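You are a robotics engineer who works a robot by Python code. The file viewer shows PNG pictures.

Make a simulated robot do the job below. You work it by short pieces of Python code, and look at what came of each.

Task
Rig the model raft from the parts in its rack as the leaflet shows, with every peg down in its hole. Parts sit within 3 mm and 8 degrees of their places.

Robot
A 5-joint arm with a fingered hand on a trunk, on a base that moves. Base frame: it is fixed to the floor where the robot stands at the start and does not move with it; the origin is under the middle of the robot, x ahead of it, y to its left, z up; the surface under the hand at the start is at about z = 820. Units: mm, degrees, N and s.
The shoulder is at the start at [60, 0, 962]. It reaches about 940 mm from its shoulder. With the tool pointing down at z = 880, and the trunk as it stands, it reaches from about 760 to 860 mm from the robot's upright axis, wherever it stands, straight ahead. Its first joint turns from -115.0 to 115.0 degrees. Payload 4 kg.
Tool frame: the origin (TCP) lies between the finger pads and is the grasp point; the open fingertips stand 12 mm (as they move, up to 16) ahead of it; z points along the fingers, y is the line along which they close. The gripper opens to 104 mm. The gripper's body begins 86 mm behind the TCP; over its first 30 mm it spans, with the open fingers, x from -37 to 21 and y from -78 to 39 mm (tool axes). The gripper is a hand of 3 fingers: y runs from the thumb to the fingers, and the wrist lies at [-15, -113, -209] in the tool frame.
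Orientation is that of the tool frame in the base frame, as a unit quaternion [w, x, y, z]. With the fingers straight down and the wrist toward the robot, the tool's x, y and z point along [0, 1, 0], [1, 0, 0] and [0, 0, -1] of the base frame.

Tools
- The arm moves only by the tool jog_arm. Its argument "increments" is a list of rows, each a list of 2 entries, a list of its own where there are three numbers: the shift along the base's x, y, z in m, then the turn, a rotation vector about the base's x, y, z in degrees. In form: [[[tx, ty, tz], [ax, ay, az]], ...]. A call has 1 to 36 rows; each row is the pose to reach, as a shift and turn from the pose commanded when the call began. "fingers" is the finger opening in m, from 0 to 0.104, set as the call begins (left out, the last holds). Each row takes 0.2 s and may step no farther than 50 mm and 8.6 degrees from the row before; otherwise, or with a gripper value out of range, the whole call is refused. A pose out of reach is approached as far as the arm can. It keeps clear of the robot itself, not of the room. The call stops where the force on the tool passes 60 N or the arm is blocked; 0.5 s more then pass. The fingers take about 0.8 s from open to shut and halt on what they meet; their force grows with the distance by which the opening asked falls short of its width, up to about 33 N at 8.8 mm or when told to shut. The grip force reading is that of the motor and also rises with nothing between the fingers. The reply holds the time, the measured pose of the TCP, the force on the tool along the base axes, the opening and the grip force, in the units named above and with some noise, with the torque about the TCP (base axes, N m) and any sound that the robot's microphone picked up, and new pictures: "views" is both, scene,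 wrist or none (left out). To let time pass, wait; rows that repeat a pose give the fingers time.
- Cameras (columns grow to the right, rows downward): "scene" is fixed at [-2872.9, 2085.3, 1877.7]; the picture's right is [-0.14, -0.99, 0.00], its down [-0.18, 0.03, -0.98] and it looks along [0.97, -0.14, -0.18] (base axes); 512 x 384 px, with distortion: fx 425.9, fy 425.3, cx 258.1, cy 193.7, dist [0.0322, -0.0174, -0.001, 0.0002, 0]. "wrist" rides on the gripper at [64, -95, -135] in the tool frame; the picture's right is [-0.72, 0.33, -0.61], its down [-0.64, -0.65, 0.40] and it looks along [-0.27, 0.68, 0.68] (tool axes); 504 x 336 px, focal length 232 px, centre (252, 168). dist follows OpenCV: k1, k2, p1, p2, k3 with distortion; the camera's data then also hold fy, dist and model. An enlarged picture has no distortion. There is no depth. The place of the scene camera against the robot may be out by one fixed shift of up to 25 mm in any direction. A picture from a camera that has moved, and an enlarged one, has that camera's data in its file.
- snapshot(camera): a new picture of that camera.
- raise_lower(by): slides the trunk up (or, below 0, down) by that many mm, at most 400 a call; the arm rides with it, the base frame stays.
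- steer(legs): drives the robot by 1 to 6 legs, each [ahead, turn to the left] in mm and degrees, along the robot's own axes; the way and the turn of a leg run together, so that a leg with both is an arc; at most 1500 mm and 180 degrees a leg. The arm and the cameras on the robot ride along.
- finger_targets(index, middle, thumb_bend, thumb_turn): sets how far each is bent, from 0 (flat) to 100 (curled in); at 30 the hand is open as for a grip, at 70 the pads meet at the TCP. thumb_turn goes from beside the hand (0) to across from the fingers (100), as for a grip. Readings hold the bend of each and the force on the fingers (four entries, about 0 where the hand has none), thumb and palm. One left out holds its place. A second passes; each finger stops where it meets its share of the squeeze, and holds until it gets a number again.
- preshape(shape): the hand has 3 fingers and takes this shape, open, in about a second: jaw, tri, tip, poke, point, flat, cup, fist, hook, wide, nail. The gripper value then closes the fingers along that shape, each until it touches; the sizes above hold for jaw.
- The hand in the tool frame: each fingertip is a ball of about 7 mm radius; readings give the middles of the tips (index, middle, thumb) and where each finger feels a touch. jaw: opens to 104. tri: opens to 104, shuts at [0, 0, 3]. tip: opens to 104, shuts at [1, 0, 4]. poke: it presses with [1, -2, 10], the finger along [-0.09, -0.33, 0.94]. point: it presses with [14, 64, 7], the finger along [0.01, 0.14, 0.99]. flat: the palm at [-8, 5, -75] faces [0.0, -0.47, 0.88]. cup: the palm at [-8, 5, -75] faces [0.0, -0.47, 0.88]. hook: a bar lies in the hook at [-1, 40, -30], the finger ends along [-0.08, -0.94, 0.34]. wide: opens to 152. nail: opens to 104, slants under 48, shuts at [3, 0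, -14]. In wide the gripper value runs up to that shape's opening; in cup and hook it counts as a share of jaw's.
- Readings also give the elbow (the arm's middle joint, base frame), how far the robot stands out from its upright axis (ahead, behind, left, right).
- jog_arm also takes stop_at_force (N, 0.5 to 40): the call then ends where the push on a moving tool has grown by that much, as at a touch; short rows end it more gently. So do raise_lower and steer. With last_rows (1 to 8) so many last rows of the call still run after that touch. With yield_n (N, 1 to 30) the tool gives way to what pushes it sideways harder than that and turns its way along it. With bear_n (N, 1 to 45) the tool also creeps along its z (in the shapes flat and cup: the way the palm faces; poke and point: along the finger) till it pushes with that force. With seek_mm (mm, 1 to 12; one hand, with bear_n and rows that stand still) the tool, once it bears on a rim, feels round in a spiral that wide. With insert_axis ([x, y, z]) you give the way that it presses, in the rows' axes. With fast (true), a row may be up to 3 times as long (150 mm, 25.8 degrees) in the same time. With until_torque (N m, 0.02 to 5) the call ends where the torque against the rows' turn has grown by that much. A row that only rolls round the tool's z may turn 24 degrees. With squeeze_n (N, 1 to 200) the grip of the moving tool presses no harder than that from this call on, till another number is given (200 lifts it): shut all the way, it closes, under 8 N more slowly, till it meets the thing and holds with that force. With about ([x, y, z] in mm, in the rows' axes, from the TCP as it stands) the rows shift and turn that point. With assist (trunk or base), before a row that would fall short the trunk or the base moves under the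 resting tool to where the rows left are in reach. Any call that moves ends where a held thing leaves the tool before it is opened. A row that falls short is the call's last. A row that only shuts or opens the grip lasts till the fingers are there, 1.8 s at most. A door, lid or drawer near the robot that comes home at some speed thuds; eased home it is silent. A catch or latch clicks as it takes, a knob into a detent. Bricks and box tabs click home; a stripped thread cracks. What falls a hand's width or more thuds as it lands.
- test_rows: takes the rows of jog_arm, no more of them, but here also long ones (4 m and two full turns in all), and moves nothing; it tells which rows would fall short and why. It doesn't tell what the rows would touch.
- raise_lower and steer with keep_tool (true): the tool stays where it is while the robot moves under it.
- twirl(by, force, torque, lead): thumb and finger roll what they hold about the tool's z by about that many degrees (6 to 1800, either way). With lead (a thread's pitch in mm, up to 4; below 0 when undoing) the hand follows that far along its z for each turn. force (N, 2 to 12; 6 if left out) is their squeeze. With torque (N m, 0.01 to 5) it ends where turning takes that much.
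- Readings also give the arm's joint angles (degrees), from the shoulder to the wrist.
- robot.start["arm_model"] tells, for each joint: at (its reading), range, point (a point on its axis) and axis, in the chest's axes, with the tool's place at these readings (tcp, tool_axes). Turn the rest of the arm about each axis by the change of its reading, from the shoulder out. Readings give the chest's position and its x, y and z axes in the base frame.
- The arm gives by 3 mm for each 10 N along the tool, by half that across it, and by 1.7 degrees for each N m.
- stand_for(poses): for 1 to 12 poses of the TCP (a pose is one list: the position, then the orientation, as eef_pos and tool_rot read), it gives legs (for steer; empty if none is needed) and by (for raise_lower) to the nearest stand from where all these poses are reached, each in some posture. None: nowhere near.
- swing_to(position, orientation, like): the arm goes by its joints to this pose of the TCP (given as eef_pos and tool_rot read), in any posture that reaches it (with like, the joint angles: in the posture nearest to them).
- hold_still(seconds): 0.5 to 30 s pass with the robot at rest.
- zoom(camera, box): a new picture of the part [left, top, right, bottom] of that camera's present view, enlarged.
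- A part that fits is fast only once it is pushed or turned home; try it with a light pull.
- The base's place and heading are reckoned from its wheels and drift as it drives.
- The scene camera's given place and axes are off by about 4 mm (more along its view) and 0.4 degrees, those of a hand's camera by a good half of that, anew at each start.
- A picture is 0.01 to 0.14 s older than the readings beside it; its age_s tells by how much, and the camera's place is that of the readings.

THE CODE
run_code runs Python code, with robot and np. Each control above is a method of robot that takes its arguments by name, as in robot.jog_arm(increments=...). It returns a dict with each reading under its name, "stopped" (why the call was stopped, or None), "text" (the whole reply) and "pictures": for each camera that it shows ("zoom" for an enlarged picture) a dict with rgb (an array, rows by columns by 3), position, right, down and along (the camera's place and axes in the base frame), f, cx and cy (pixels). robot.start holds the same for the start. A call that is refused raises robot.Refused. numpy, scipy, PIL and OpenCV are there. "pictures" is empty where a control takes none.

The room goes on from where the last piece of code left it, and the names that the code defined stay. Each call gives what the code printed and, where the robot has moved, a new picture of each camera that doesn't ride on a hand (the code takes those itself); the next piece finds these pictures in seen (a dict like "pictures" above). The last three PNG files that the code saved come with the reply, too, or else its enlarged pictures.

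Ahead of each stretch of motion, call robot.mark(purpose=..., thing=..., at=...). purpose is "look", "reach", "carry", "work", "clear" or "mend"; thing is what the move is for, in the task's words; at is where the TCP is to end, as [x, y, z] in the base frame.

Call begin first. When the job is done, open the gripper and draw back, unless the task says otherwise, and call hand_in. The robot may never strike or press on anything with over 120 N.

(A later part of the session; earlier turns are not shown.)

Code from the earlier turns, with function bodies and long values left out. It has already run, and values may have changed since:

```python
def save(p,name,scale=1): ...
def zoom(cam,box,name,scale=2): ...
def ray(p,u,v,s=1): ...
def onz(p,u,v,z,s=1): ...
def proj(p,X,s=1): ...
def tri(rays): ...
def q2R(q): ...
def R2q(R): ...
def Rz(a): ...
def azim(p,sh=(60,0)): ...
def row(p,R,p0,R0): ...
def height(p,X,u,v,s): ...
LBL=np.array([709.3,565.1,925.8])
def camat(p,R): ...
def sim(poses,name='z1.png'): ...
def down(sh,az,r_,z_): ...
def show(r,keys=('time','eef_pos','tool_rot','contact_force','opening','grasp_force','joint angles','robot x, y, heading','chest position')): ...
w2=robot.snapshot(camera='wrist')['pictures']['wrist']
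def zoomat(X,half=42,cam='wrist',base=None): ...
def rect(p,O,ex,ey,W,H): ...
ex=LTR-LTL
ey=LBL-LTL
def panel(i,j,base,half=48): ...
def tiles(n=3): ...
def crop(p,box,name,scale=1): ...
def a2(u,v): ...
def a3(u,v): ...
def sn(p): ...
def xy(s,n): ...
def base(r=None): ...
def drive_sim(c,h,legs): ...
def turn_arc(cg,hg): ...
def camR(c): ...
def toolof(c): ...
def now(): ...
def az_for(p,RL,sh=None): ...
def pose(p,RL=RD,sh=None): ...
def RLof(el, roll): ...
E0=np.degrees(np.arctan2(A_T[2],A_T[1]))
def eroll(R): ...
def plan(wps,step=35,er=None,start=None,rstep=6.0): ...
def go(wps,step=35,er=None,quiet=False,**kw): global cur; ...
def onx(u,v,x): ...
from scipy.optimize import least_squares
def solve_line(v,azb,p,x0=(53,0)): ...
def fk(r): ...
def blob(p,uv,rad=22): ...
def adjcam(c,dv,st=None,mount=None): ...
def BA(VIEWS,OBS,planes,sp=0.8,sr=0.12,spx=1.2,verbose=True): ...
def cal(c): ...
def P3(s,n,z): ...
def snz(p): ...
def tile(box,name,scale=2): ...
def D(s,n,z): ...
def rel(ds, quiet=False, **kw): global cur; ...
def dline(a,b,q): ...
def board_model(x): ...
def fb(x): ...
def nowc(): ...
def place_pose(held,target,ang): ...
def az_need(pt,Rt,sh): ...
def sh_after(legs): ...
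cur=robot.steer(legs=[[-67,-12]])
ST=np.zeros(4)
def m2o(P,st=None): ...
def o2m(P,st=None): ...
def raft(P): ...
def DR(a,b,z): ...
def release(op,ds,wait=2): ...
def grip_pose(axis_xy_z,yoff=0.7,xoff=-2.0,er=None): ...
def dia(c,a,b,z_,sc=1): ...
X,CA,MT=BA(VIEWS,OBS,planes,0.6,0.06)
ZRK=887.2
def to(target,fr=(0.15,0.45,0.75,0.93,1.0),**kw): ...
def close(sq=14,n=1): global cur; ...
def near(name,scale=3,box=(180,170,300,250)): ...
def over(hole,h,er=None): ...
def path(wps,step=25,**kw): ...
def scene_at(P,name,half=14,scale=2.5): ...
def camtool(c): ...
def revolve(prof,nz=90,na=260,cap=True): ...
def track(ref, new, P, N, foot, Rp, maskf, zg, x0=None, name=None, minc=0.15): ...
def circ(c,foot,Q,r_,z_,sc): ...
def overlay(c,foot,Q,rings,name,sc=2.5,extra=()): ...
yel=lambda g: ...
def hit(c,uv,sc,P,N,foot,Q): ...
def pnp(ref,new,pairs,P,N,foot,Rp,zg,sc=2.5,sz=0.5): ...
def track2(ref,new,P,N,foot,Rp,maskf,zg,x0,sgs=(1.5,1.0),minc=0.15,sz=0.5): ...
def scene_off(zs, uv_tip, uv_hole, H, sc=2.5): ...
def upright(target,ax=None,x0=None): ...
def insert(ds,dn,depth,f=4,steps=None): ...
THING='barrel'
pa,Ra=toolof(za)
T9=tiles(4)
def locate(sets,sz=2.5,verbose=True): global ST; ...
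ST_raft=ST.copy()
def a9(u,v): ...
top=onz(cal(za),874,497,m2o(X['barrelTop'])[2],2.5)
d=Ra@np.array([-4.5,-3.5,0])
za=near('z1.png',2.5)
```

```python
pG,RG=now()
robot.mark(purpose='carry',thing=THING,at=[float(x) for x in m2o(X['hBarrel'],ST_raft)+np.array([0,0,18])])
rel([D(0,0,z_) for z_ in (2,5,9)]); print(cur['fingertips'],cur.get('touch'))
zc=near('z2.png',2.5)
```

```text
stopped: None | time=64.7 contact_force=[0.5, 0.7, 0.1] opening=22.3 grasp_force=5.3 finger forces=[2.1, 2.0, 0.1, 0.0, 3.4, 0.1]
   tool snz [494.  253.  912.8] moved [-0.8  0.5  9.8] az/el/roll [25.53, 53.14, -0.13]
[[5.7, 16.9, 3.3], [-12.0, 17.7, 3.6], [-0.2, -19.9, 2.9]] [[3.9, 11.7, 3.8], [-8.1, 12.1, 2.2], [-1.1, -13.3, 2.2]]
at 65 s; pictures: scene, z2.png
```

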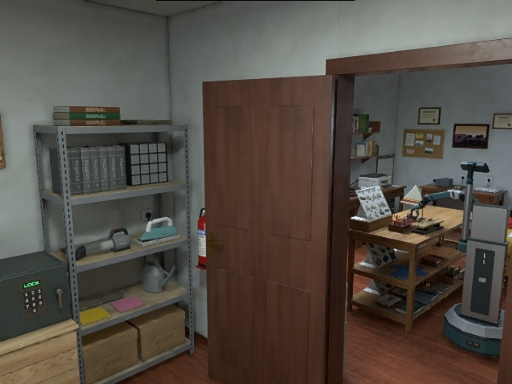

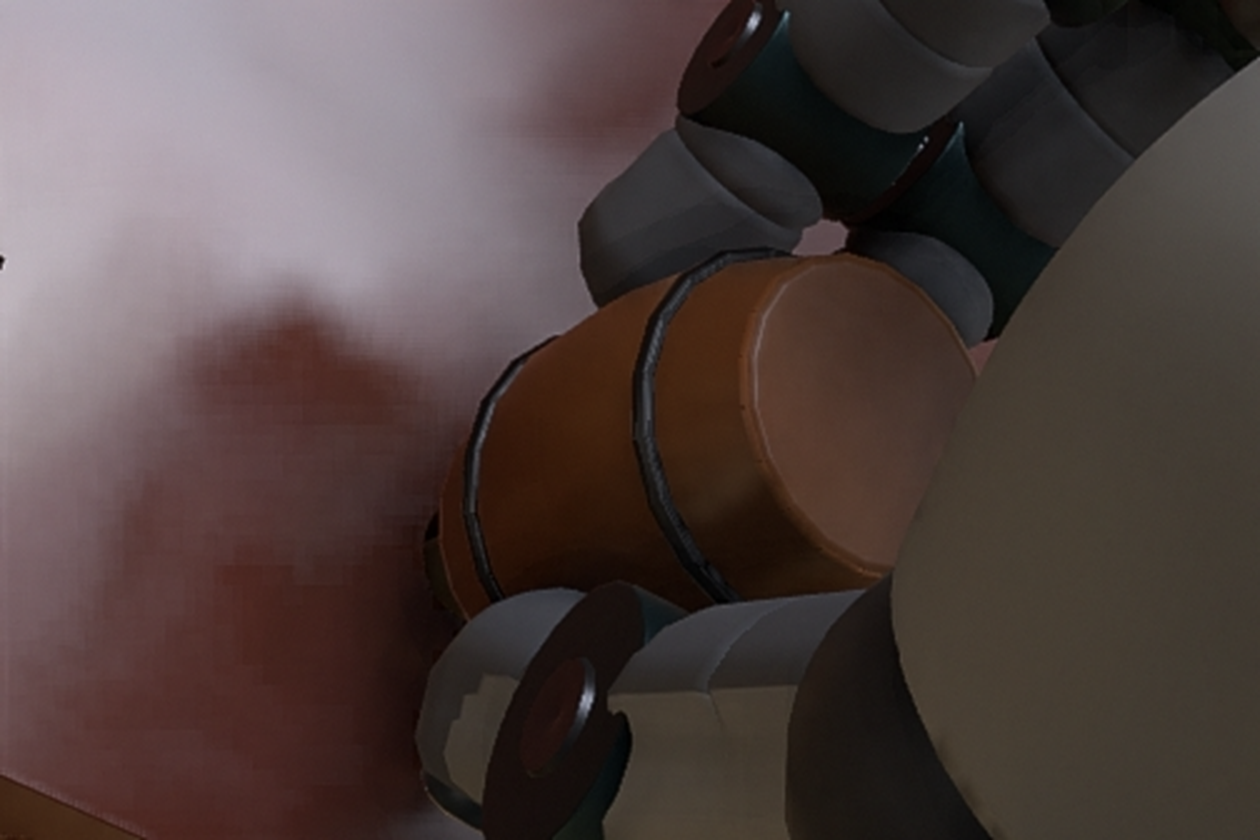

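```python
ST=ST_raft.copy()
held=dict(p=np.array([-2.5,-0.5,18.4]),ax=np.array([0,0,-1.]))
pt=over('hBarrel',29,(E0,0)); pG,RG=now()
path([pG+D(0,0,10),pG+D(0,0,22),pG+D(-6,-30,50),P3(476,130,972),pt],step=22)
print(cur['fingertips'])
zc=near('z1.png',2.5); zs=scene_at(m2o(X['hBarrel'])+np.array([0,0,15]),'z2.png')
T10=tiles(4); crop(T10,(0,100,1500,1344),'z3.png',1)
```

```text
stopped: None | time=68.0 contact_force=[0.2, -0.2, -0.1] opening=22.0 grasp_force=2.6 finger forces=[1.5, 2.0, 0.0, 0.0, 2.8, 0.0]
   tool snz [472.8  67.7 957.5] moved [ -21.2 -185.3   44.7] az/el/roll [24.34, 53.0, -0.14]
[[5.7, 16.9, 3.3], [-12.0, 17.7, 3.6], [-0.2, -19.9, 2.9]]
at 68 s; pictures: scene, z1.png, z2.png, z3.png
```

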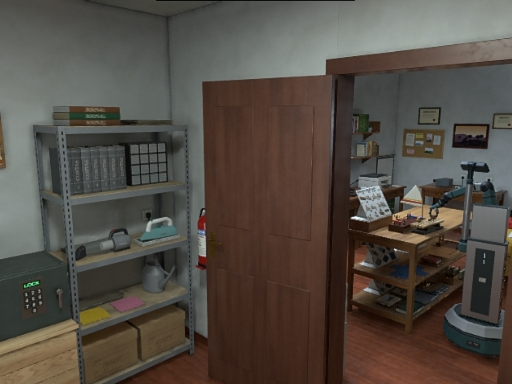

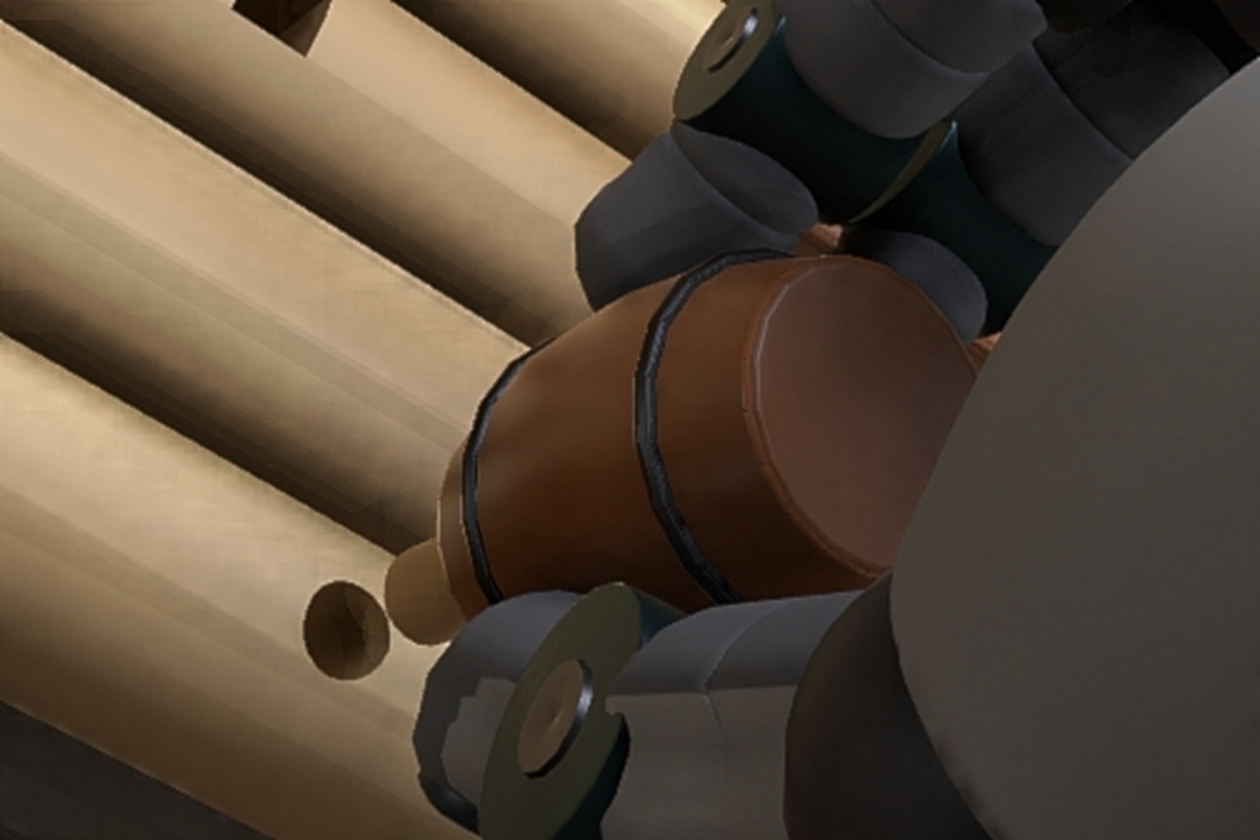

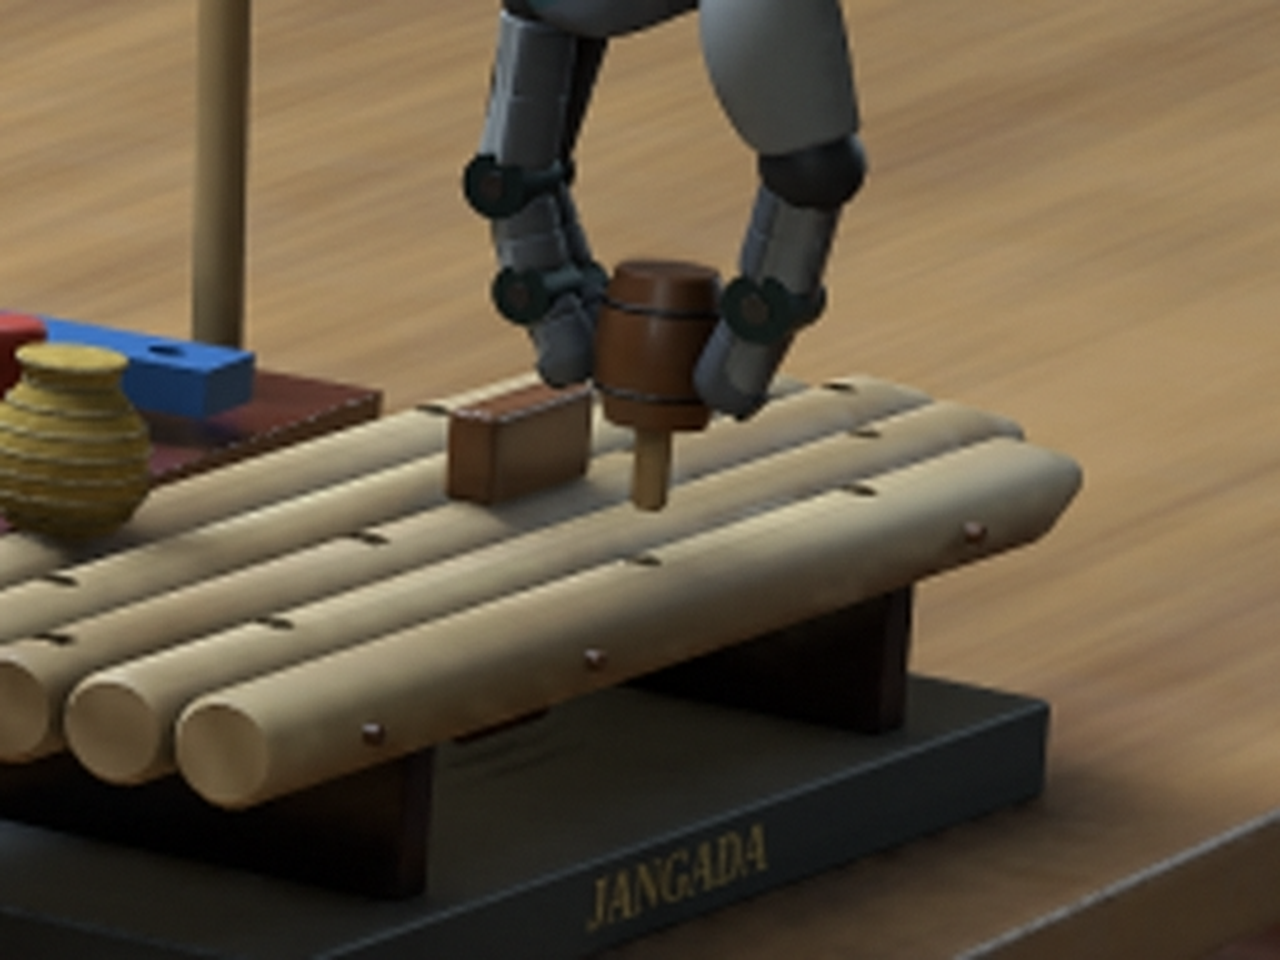

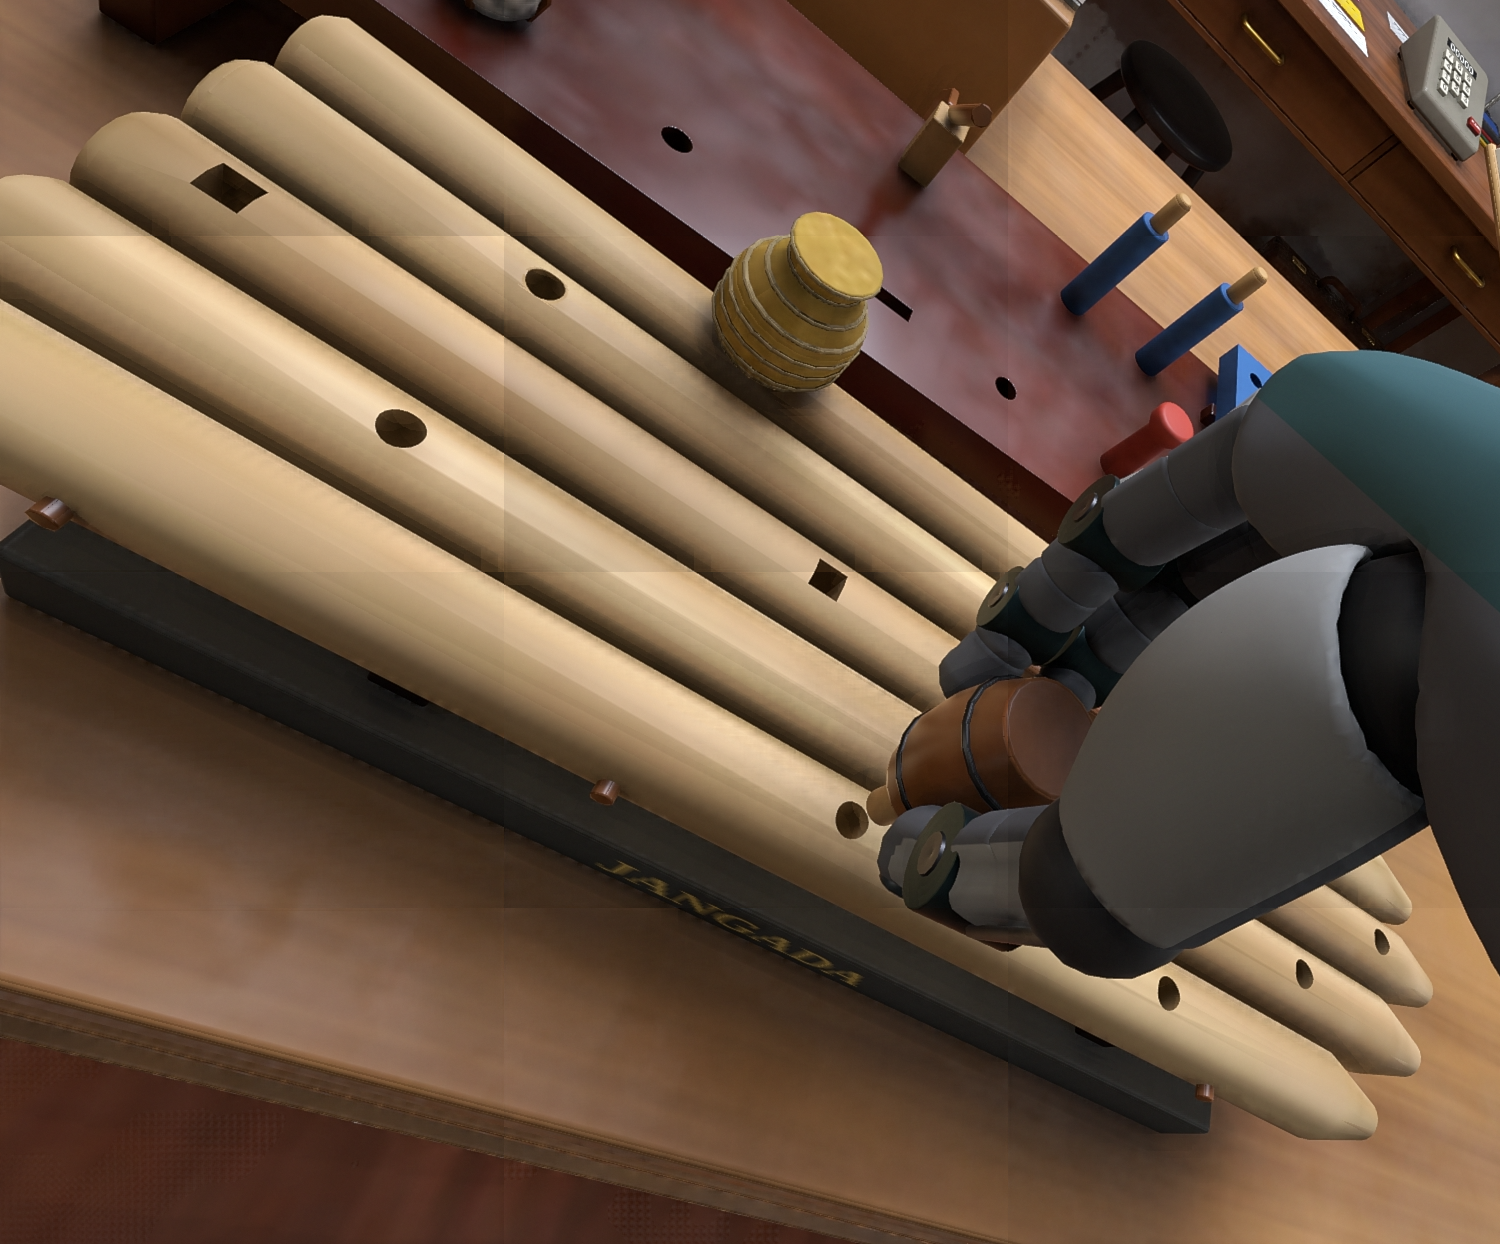

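```python
def a10(u,v): return (u,v+100)
locate([(T10,{k:a10(*v) for k,v in dict(hOar=(229,187),hBenchA=(545.5,284),hBenchB=(401,428),hCross=(828,579.5),hBarrel=(851.5,819.5),hPostB=(1169,993),hAnchor=(1304,974),hBollard=(1382,941)).items()},1)])
ST_raft=ST.copy()
locate([(T10,{k:a10(*v) for k,v in dict(rBasket=(677,139),rs2=(913,311),rs3=(908,321),postATop=(1184,201),postBTop=(1260,274),bollardTop=(1175,424),blueC4=(1238,345),oarHandle=(980,116)).items()},1)]); ST_rack=ST.copy(); ST=ST_raft.copy()
def peg_off(zc,uv_tip,hole,zs,s_tip,s_hole,sc=2.5,ssc=2.5):
    so=scene_off(zs,s_tip,s_hole,hole,ssc)
    for dz in (so[1]-1,so[1],so[1]+1):
        e=snz(onz(cal(zc),*uv_tip,hole[2]+dz,sc))-snz(hole); print('tip-hole',e,'predicts scene',round(float(e[:2]@so[2]),2))
    print('scene',so)
hole=onz(cal(zc),346.5,629.5,m2o(X['hBarrel'])[2],2.5)
peg_off(zc,(425,597),hole,zs,(648,506),(645,559))
p,R=toolof(zc); print('by grip',snz(p+R@(held['p']+np.array([0,0,18])))-snz(hole))
```

```text
stand [0.34, -0.42, -0.03, -1.47] {'hOar': [0.6, -0.2], 'hBenchA': [-0.2, 1.2], 'hBenchB': [-1.2, -0.7], 'hCross': [0.2, 0.1], 'hBarrel': [0.3, 0.3], 'hPostB': [-0.1, 0.1], 'hAnchor': [0.4, -0.4], 'hBollard': [-0.3, 0.0]}
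stand [-1.76, -10.22, 0.02, -1.98] {'rBasket': [-0.9, 0.2], 'rs2': [0.3, -0.8], 'rs3': [0.9, 0.8], 'postATop': [-0.8, -0.2], 'postBTop': [-0.6, 0.7], 'bollardTop': [0.0, -1.0], 'blueC4': [1.8, 0.5], 'oarHandle': [0.1, -0.2]}
tip-hole [ 0.6  0.4 11.5] predicts scene -0.08
tip-hole [ 0.2 -0.1 12.5] predicts scene 0.16
tip-hole [-0.3 -0.6 13.5] predicts scene 0.39
scene (-0.23, 12.51, [0.39, -0.92])
by grip [ 1.1  0.2 12.6]
at 68 s; pictures: none, as the robot has not moved
```

```python
rel([D(-0.4,-0.2,-3),D(-0.4,-0.2,-7.5),D(-0.4,-0.2,-10.5)])
zc=near('z1.png',3,(192,200,264,248)); zs=scene_at(m2o(X['hBarrel'])+np.array([0,0,15]),'z2.png')
```

```text
stopped: None | time=69.0 contact_force=[-0.7, 0.0, -0.4] opening=22.0 grasp_force=2.8 finger forces=[1.6, 2.0, 0.1, 0.0, 2.7, 0.1]
   tool snz [472.8  67.6 947.5] moved [  0.1  -0.1 -10. ] az/el/roll [24.34, 52.98, -0.04]
at 69 s; pictures: scene, z1.png, z2.png
```

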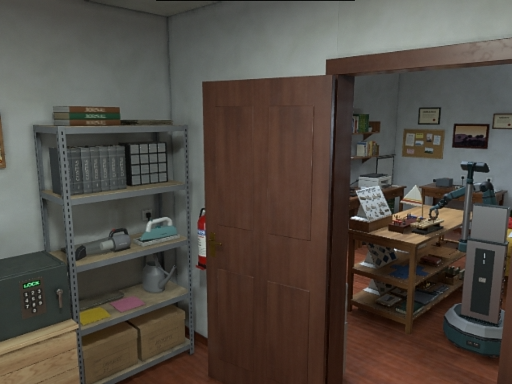

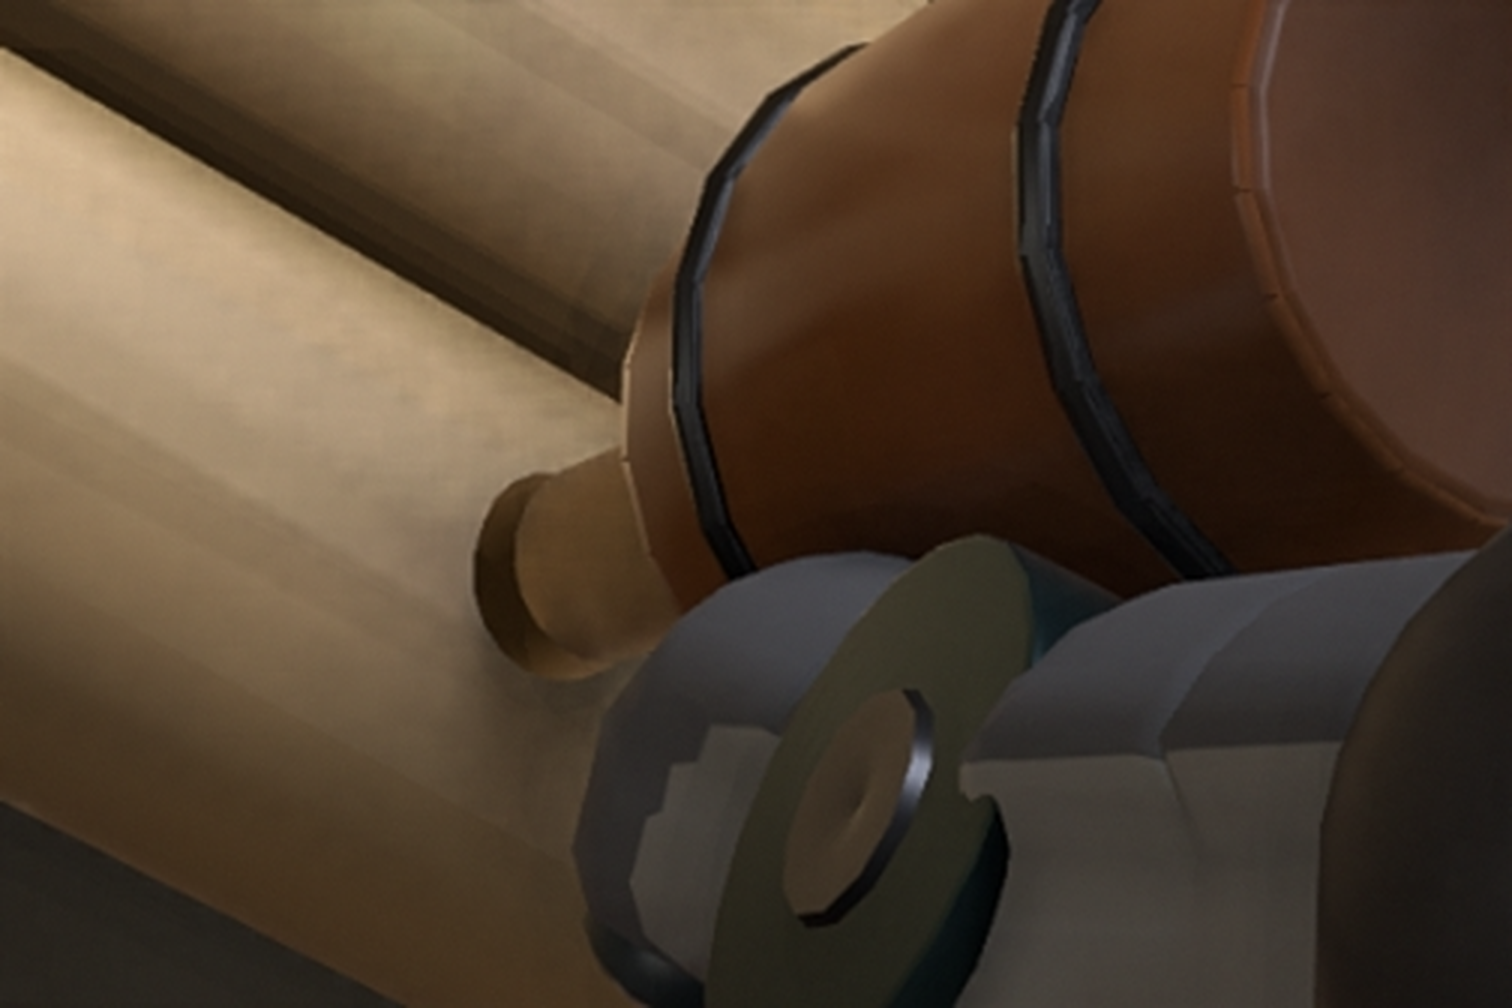

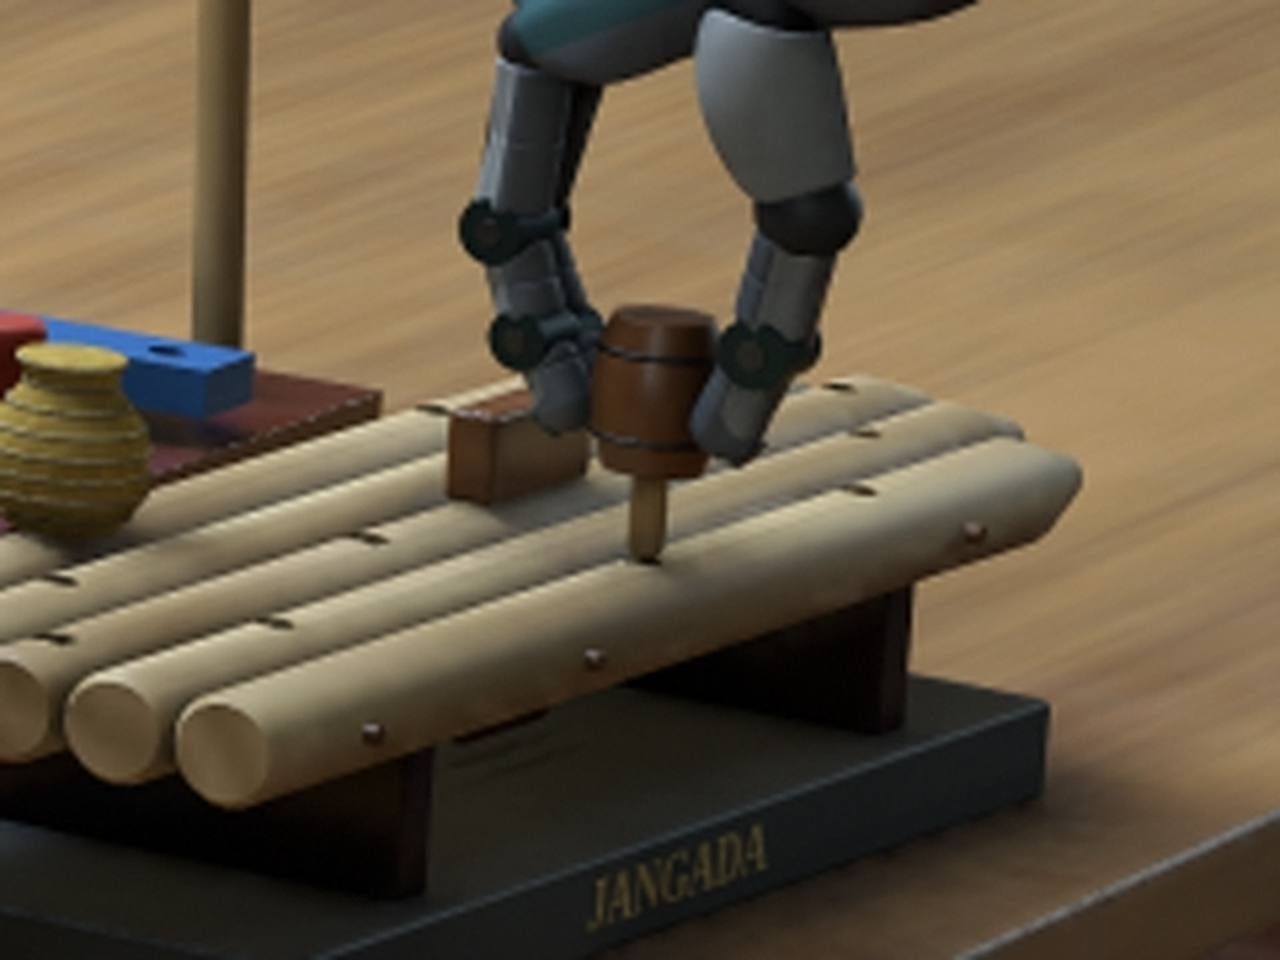

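```python
insert(0,0,21.5,f=3,steps=[2,4,7,11,15,18,20,21.5])
zc=near('z1.png',2); zs=scene_at(m2o(X['hBarrel'])+np.array([0,0,15]),'z2.png')
lf=zoomat(LBL+ex*0.9+ey*-0.15,42,base=w2) if False else None
```

```text
stopped: None | time=71.0 contact_force=[0.7, 1.6, 1.0] opening=22.2 grasp_force=3.1 finger forces=[2.0, 1.8, 0.0, 0.0, 2.5, 0.1]
   tool snz [473.3  65.4 926.7] moved [  0.4  -2.2 -20.7] az/el/roll [24.29, 52.93, -0.15]
at 71 s; pictures: scene, z1.png, z2.png
```

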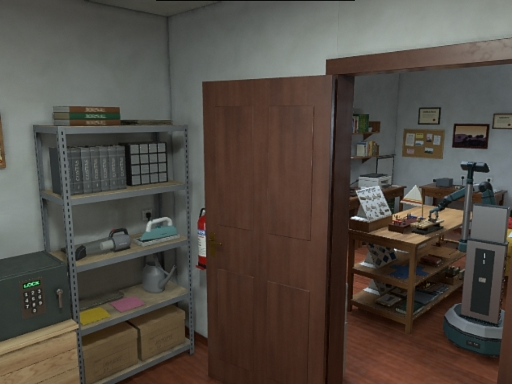

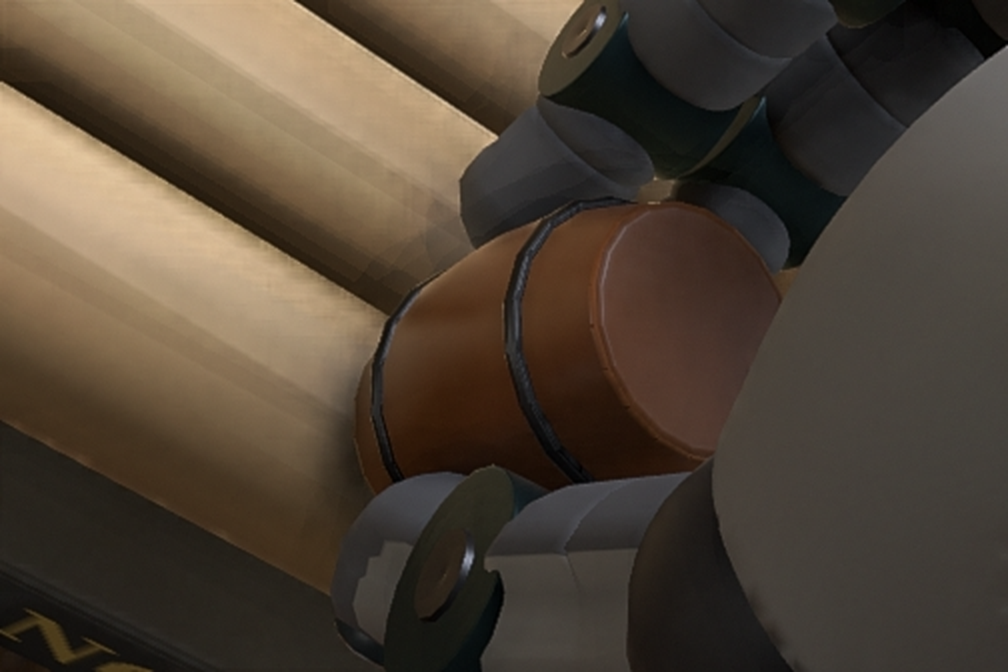

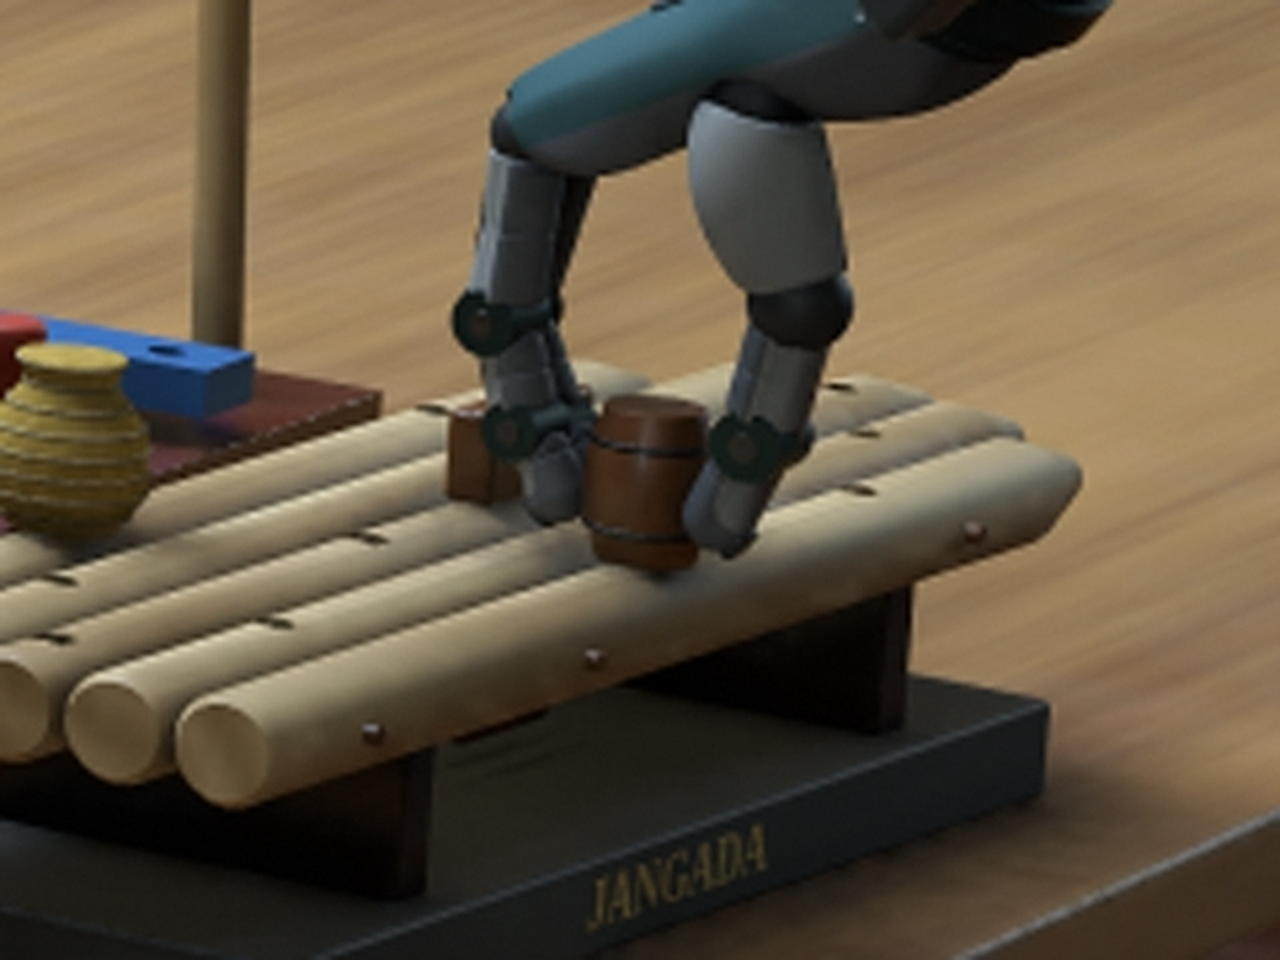

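```python
release(0.036,[D(0,0,8),D(0,0,22),D(2,3,38)])
THING='bollard'; ST=ST_rack.copy(); ST[3]=-1
ERL=(50.2,0)
pg=grip_pose(m2o(np.r_[X['bollardTop'][:2],ZRK+12.5]),1.7,-2.3,ERL)
robot.mark(purpose='reach',thing=THING,at=[float(x) for x in pg])
go([P3(510,160,968),pg+D(0,0,42)],er=ERL,step=30,fingers=0.028)
za=near('z2.png',2.5)
T11=tiles(4); crop(T11,(0,100,1600,1344),'z1.png',1)
```

```text
stopped: None | time=73.2 contact_force=[0.2, 0.2, 0.3] opening=34.1 grasp_force=0.1 finger forces=[0.0, 0.1, 0.0, 0.0, 0.1, 0.1]
   tool snz [476.8  69.6 963.5] moved [ 3.5  4.2 36.7] az/el/roll [24.03, 53.0, -0.37]
stopped: None | time=75.7 eef_pos=[840.1, 28.6, 944.5] contact_force=[0.3, 0.5, 0.9] opening=26.5 grasp_force=0.1 finger forces=[0.0, 0.1, 0.0, 0.1, 0.1, 0.0]
   tool [839.2  28.  944.3] err [-1.2  1.9  0. ] az/el/roll [21.79, 50.44, 0.22] rows 10
at 76 s; pictures: scene, z2.png, z1.png
```

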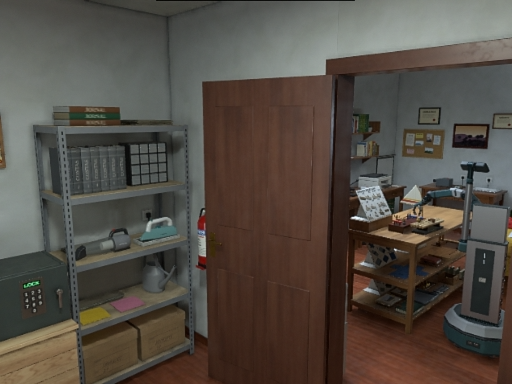

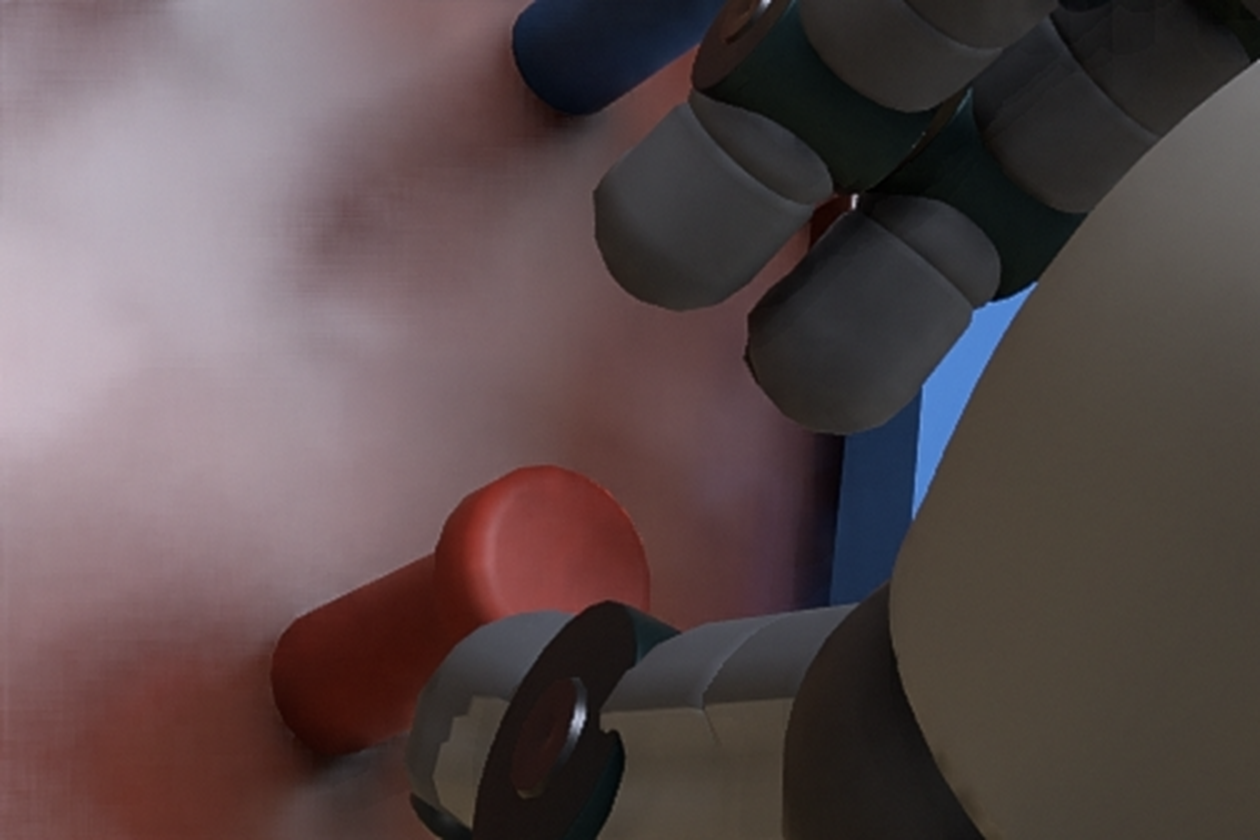

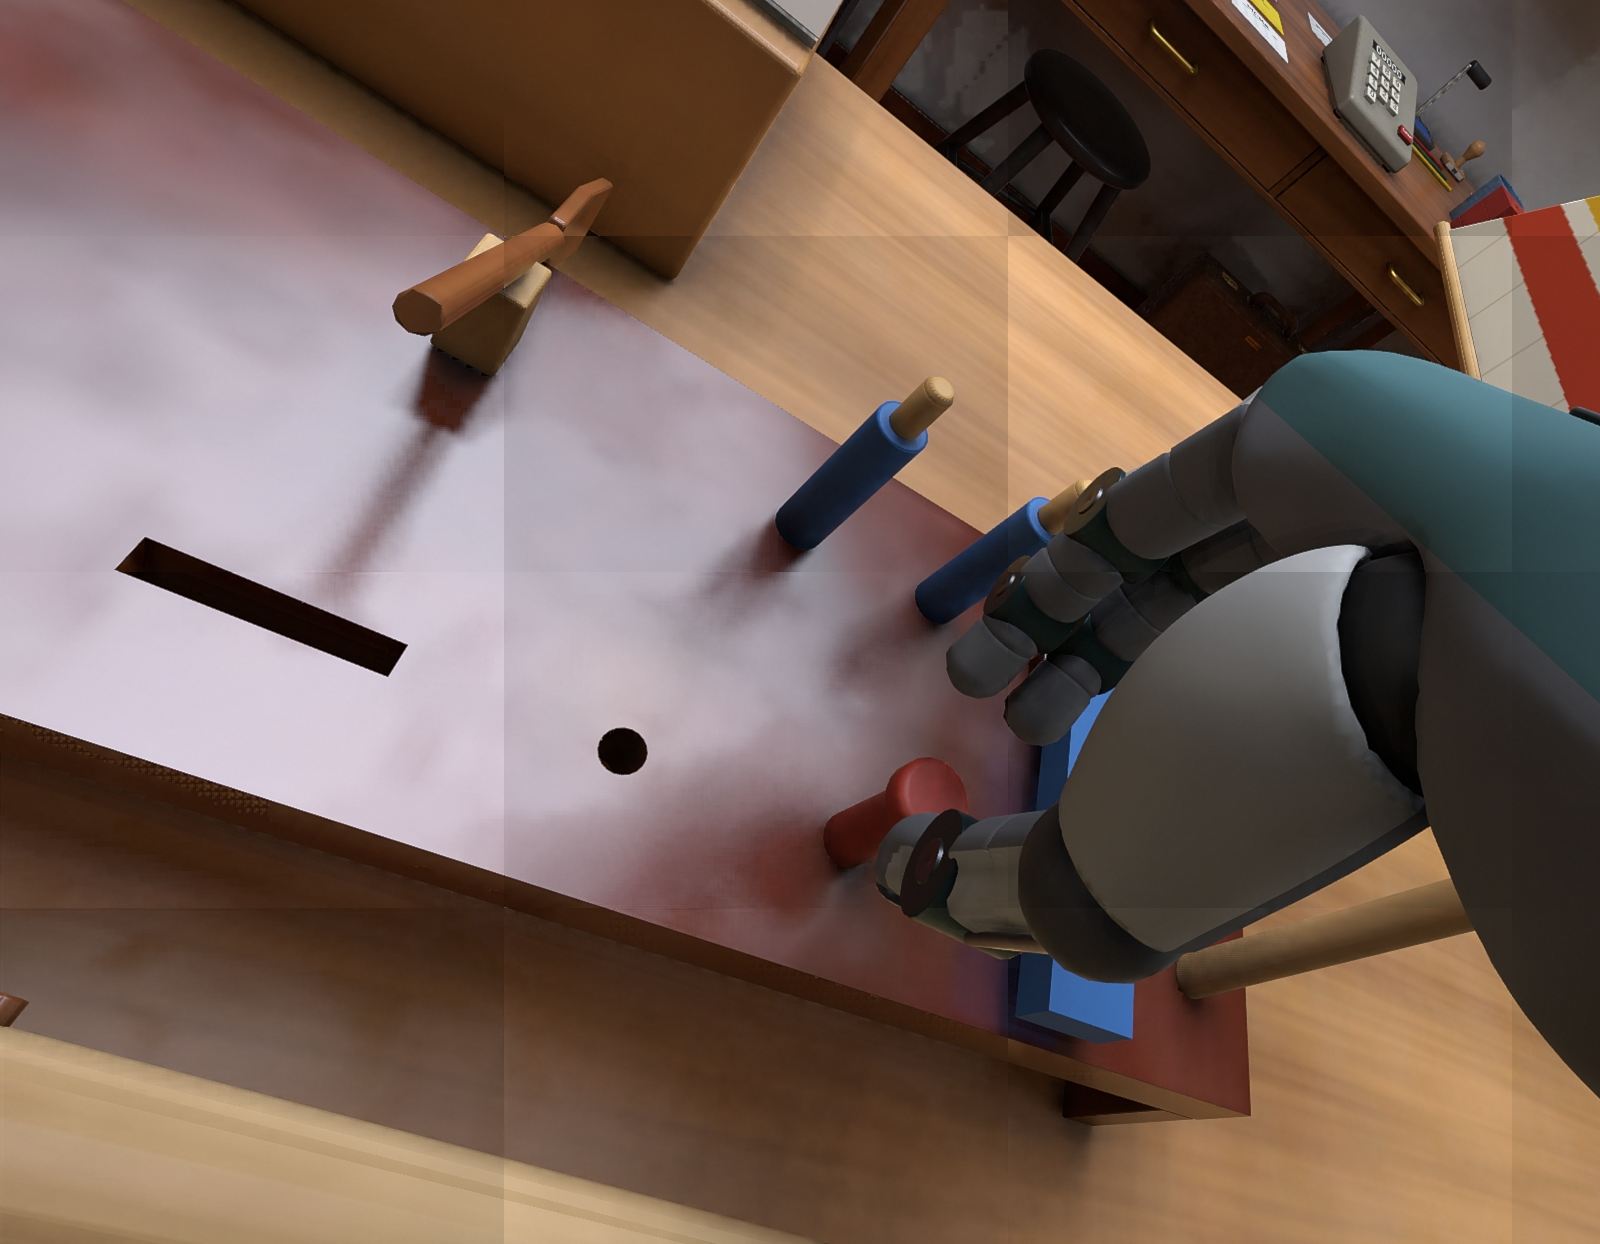

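```python
locate([(T11,{k:a10(*v) for k,v in dict(rs1=(146,537),rs2=(408,646),rs3=(389,676),rs4=(115,570),oarHandle=(417,311),postATop=(939,390),blueC1=(1133,1037),blueC2=(1049,1010),rackNR=(1251,1115)).items()},1)]); ST_rack=ST.copy()
X['rBarrel']=o2m(onz(cal(T11),*a10(622.5,751),m2o(X['rs1'])[2])); print(snz(X['rBarrel']))
top=onz(cal(za),564,555,m2o(X['bollardTop'])[2],2.5); print(snz(top)-snz(m2o(X['bollardTop'])))
pa,Ra=toolof(za)
overlay(za,Ra.T@(top-np.array([0,0,34.1])-pa),Ra.T,[(34.1,6.5),(31,8.2),(0,5.8)],'z2.png')
```

```text
stand [-1.76, -11.94, 0.06, -1.06] {'rs1': [-3.4, 1.5], 'rs2': [0.7, -1.3], 'rs3': [1.1, -0.5], 'rs4': [0.9, -1.6], 'oarHandle': [-1.3, 1.4], 'postATop': [0.3, -1.0], 'blueC1': [0.4, 2.0], 'blueC2': [-0.2, 4.0], 'rackNR': [-0.7, -3.4]}
[487.1 260.2 887.2]
[0.2 1.8 0. ]
at 76 s; pictures: z2.png
```

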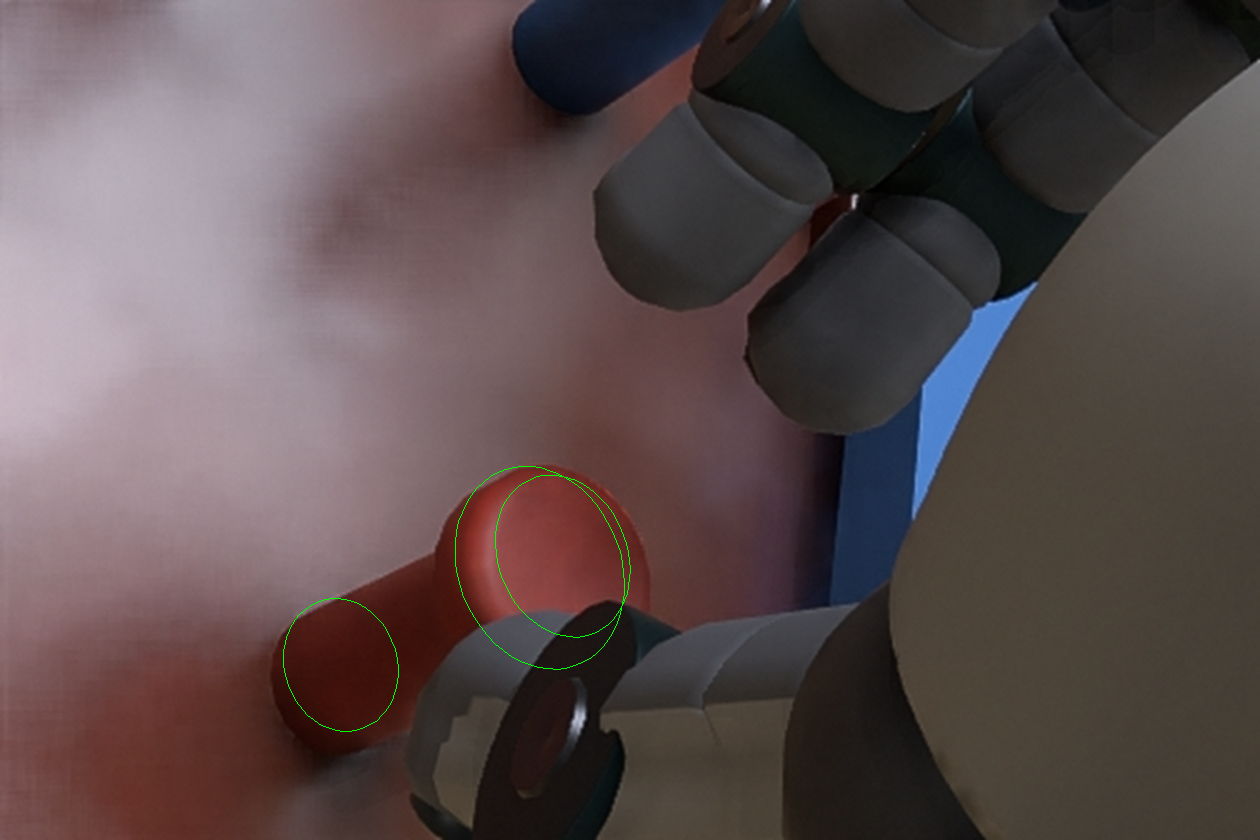

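```python
zr_=m2o(X['rs1'])[2]
foot=onz(cal(za),334,684,zr_,2.5); top=onz(cal(za),567,567,m2o(X['bollardTop'])[2],2.5); print(snz(foot),snz(top),snz(m2o(X['bollardTop'])))
ax_=(foot+top)/2
pg=grip_pose(np.r_[ax_[:2],zr_+12.5],1.5,-2.3,eroll(Ra)[1:])
to(pg,fr=(0.12,0.35,0.62,0.85,1.0))
za=near('z1.png',2.5)
pa,Ra=toolof(za)
overlay(za,Ra.T@(np.r_[ax_[:2],zr_]-pa),Ra.T,[(34.1,7),(31,8.7),(0,6.2)],'z1.png'); print(Ra.T@(np.r_[ax_[:2],zr_]-pa))
```

```text
[549.8 251.8 886.1] [550.6 252.9 920.2] [549.9 251.9 920.2]
stopped: None | time=77.0 contact_force=[-1.0, -0.1, 1.4] opening=26.5 grasp_force=0.0 finger forces=[0.0, 0.0, 0.0, 0.0, 0.1, 0.0]
   tool snz [549.1 251.4 901.8] moved [  5.5  -0.3 -42.6] az/el/roll [21.3, 50.43, -0.21]
[-0.8  0.4 15.6]
at 77 s; pictures: scene, z1.png
```

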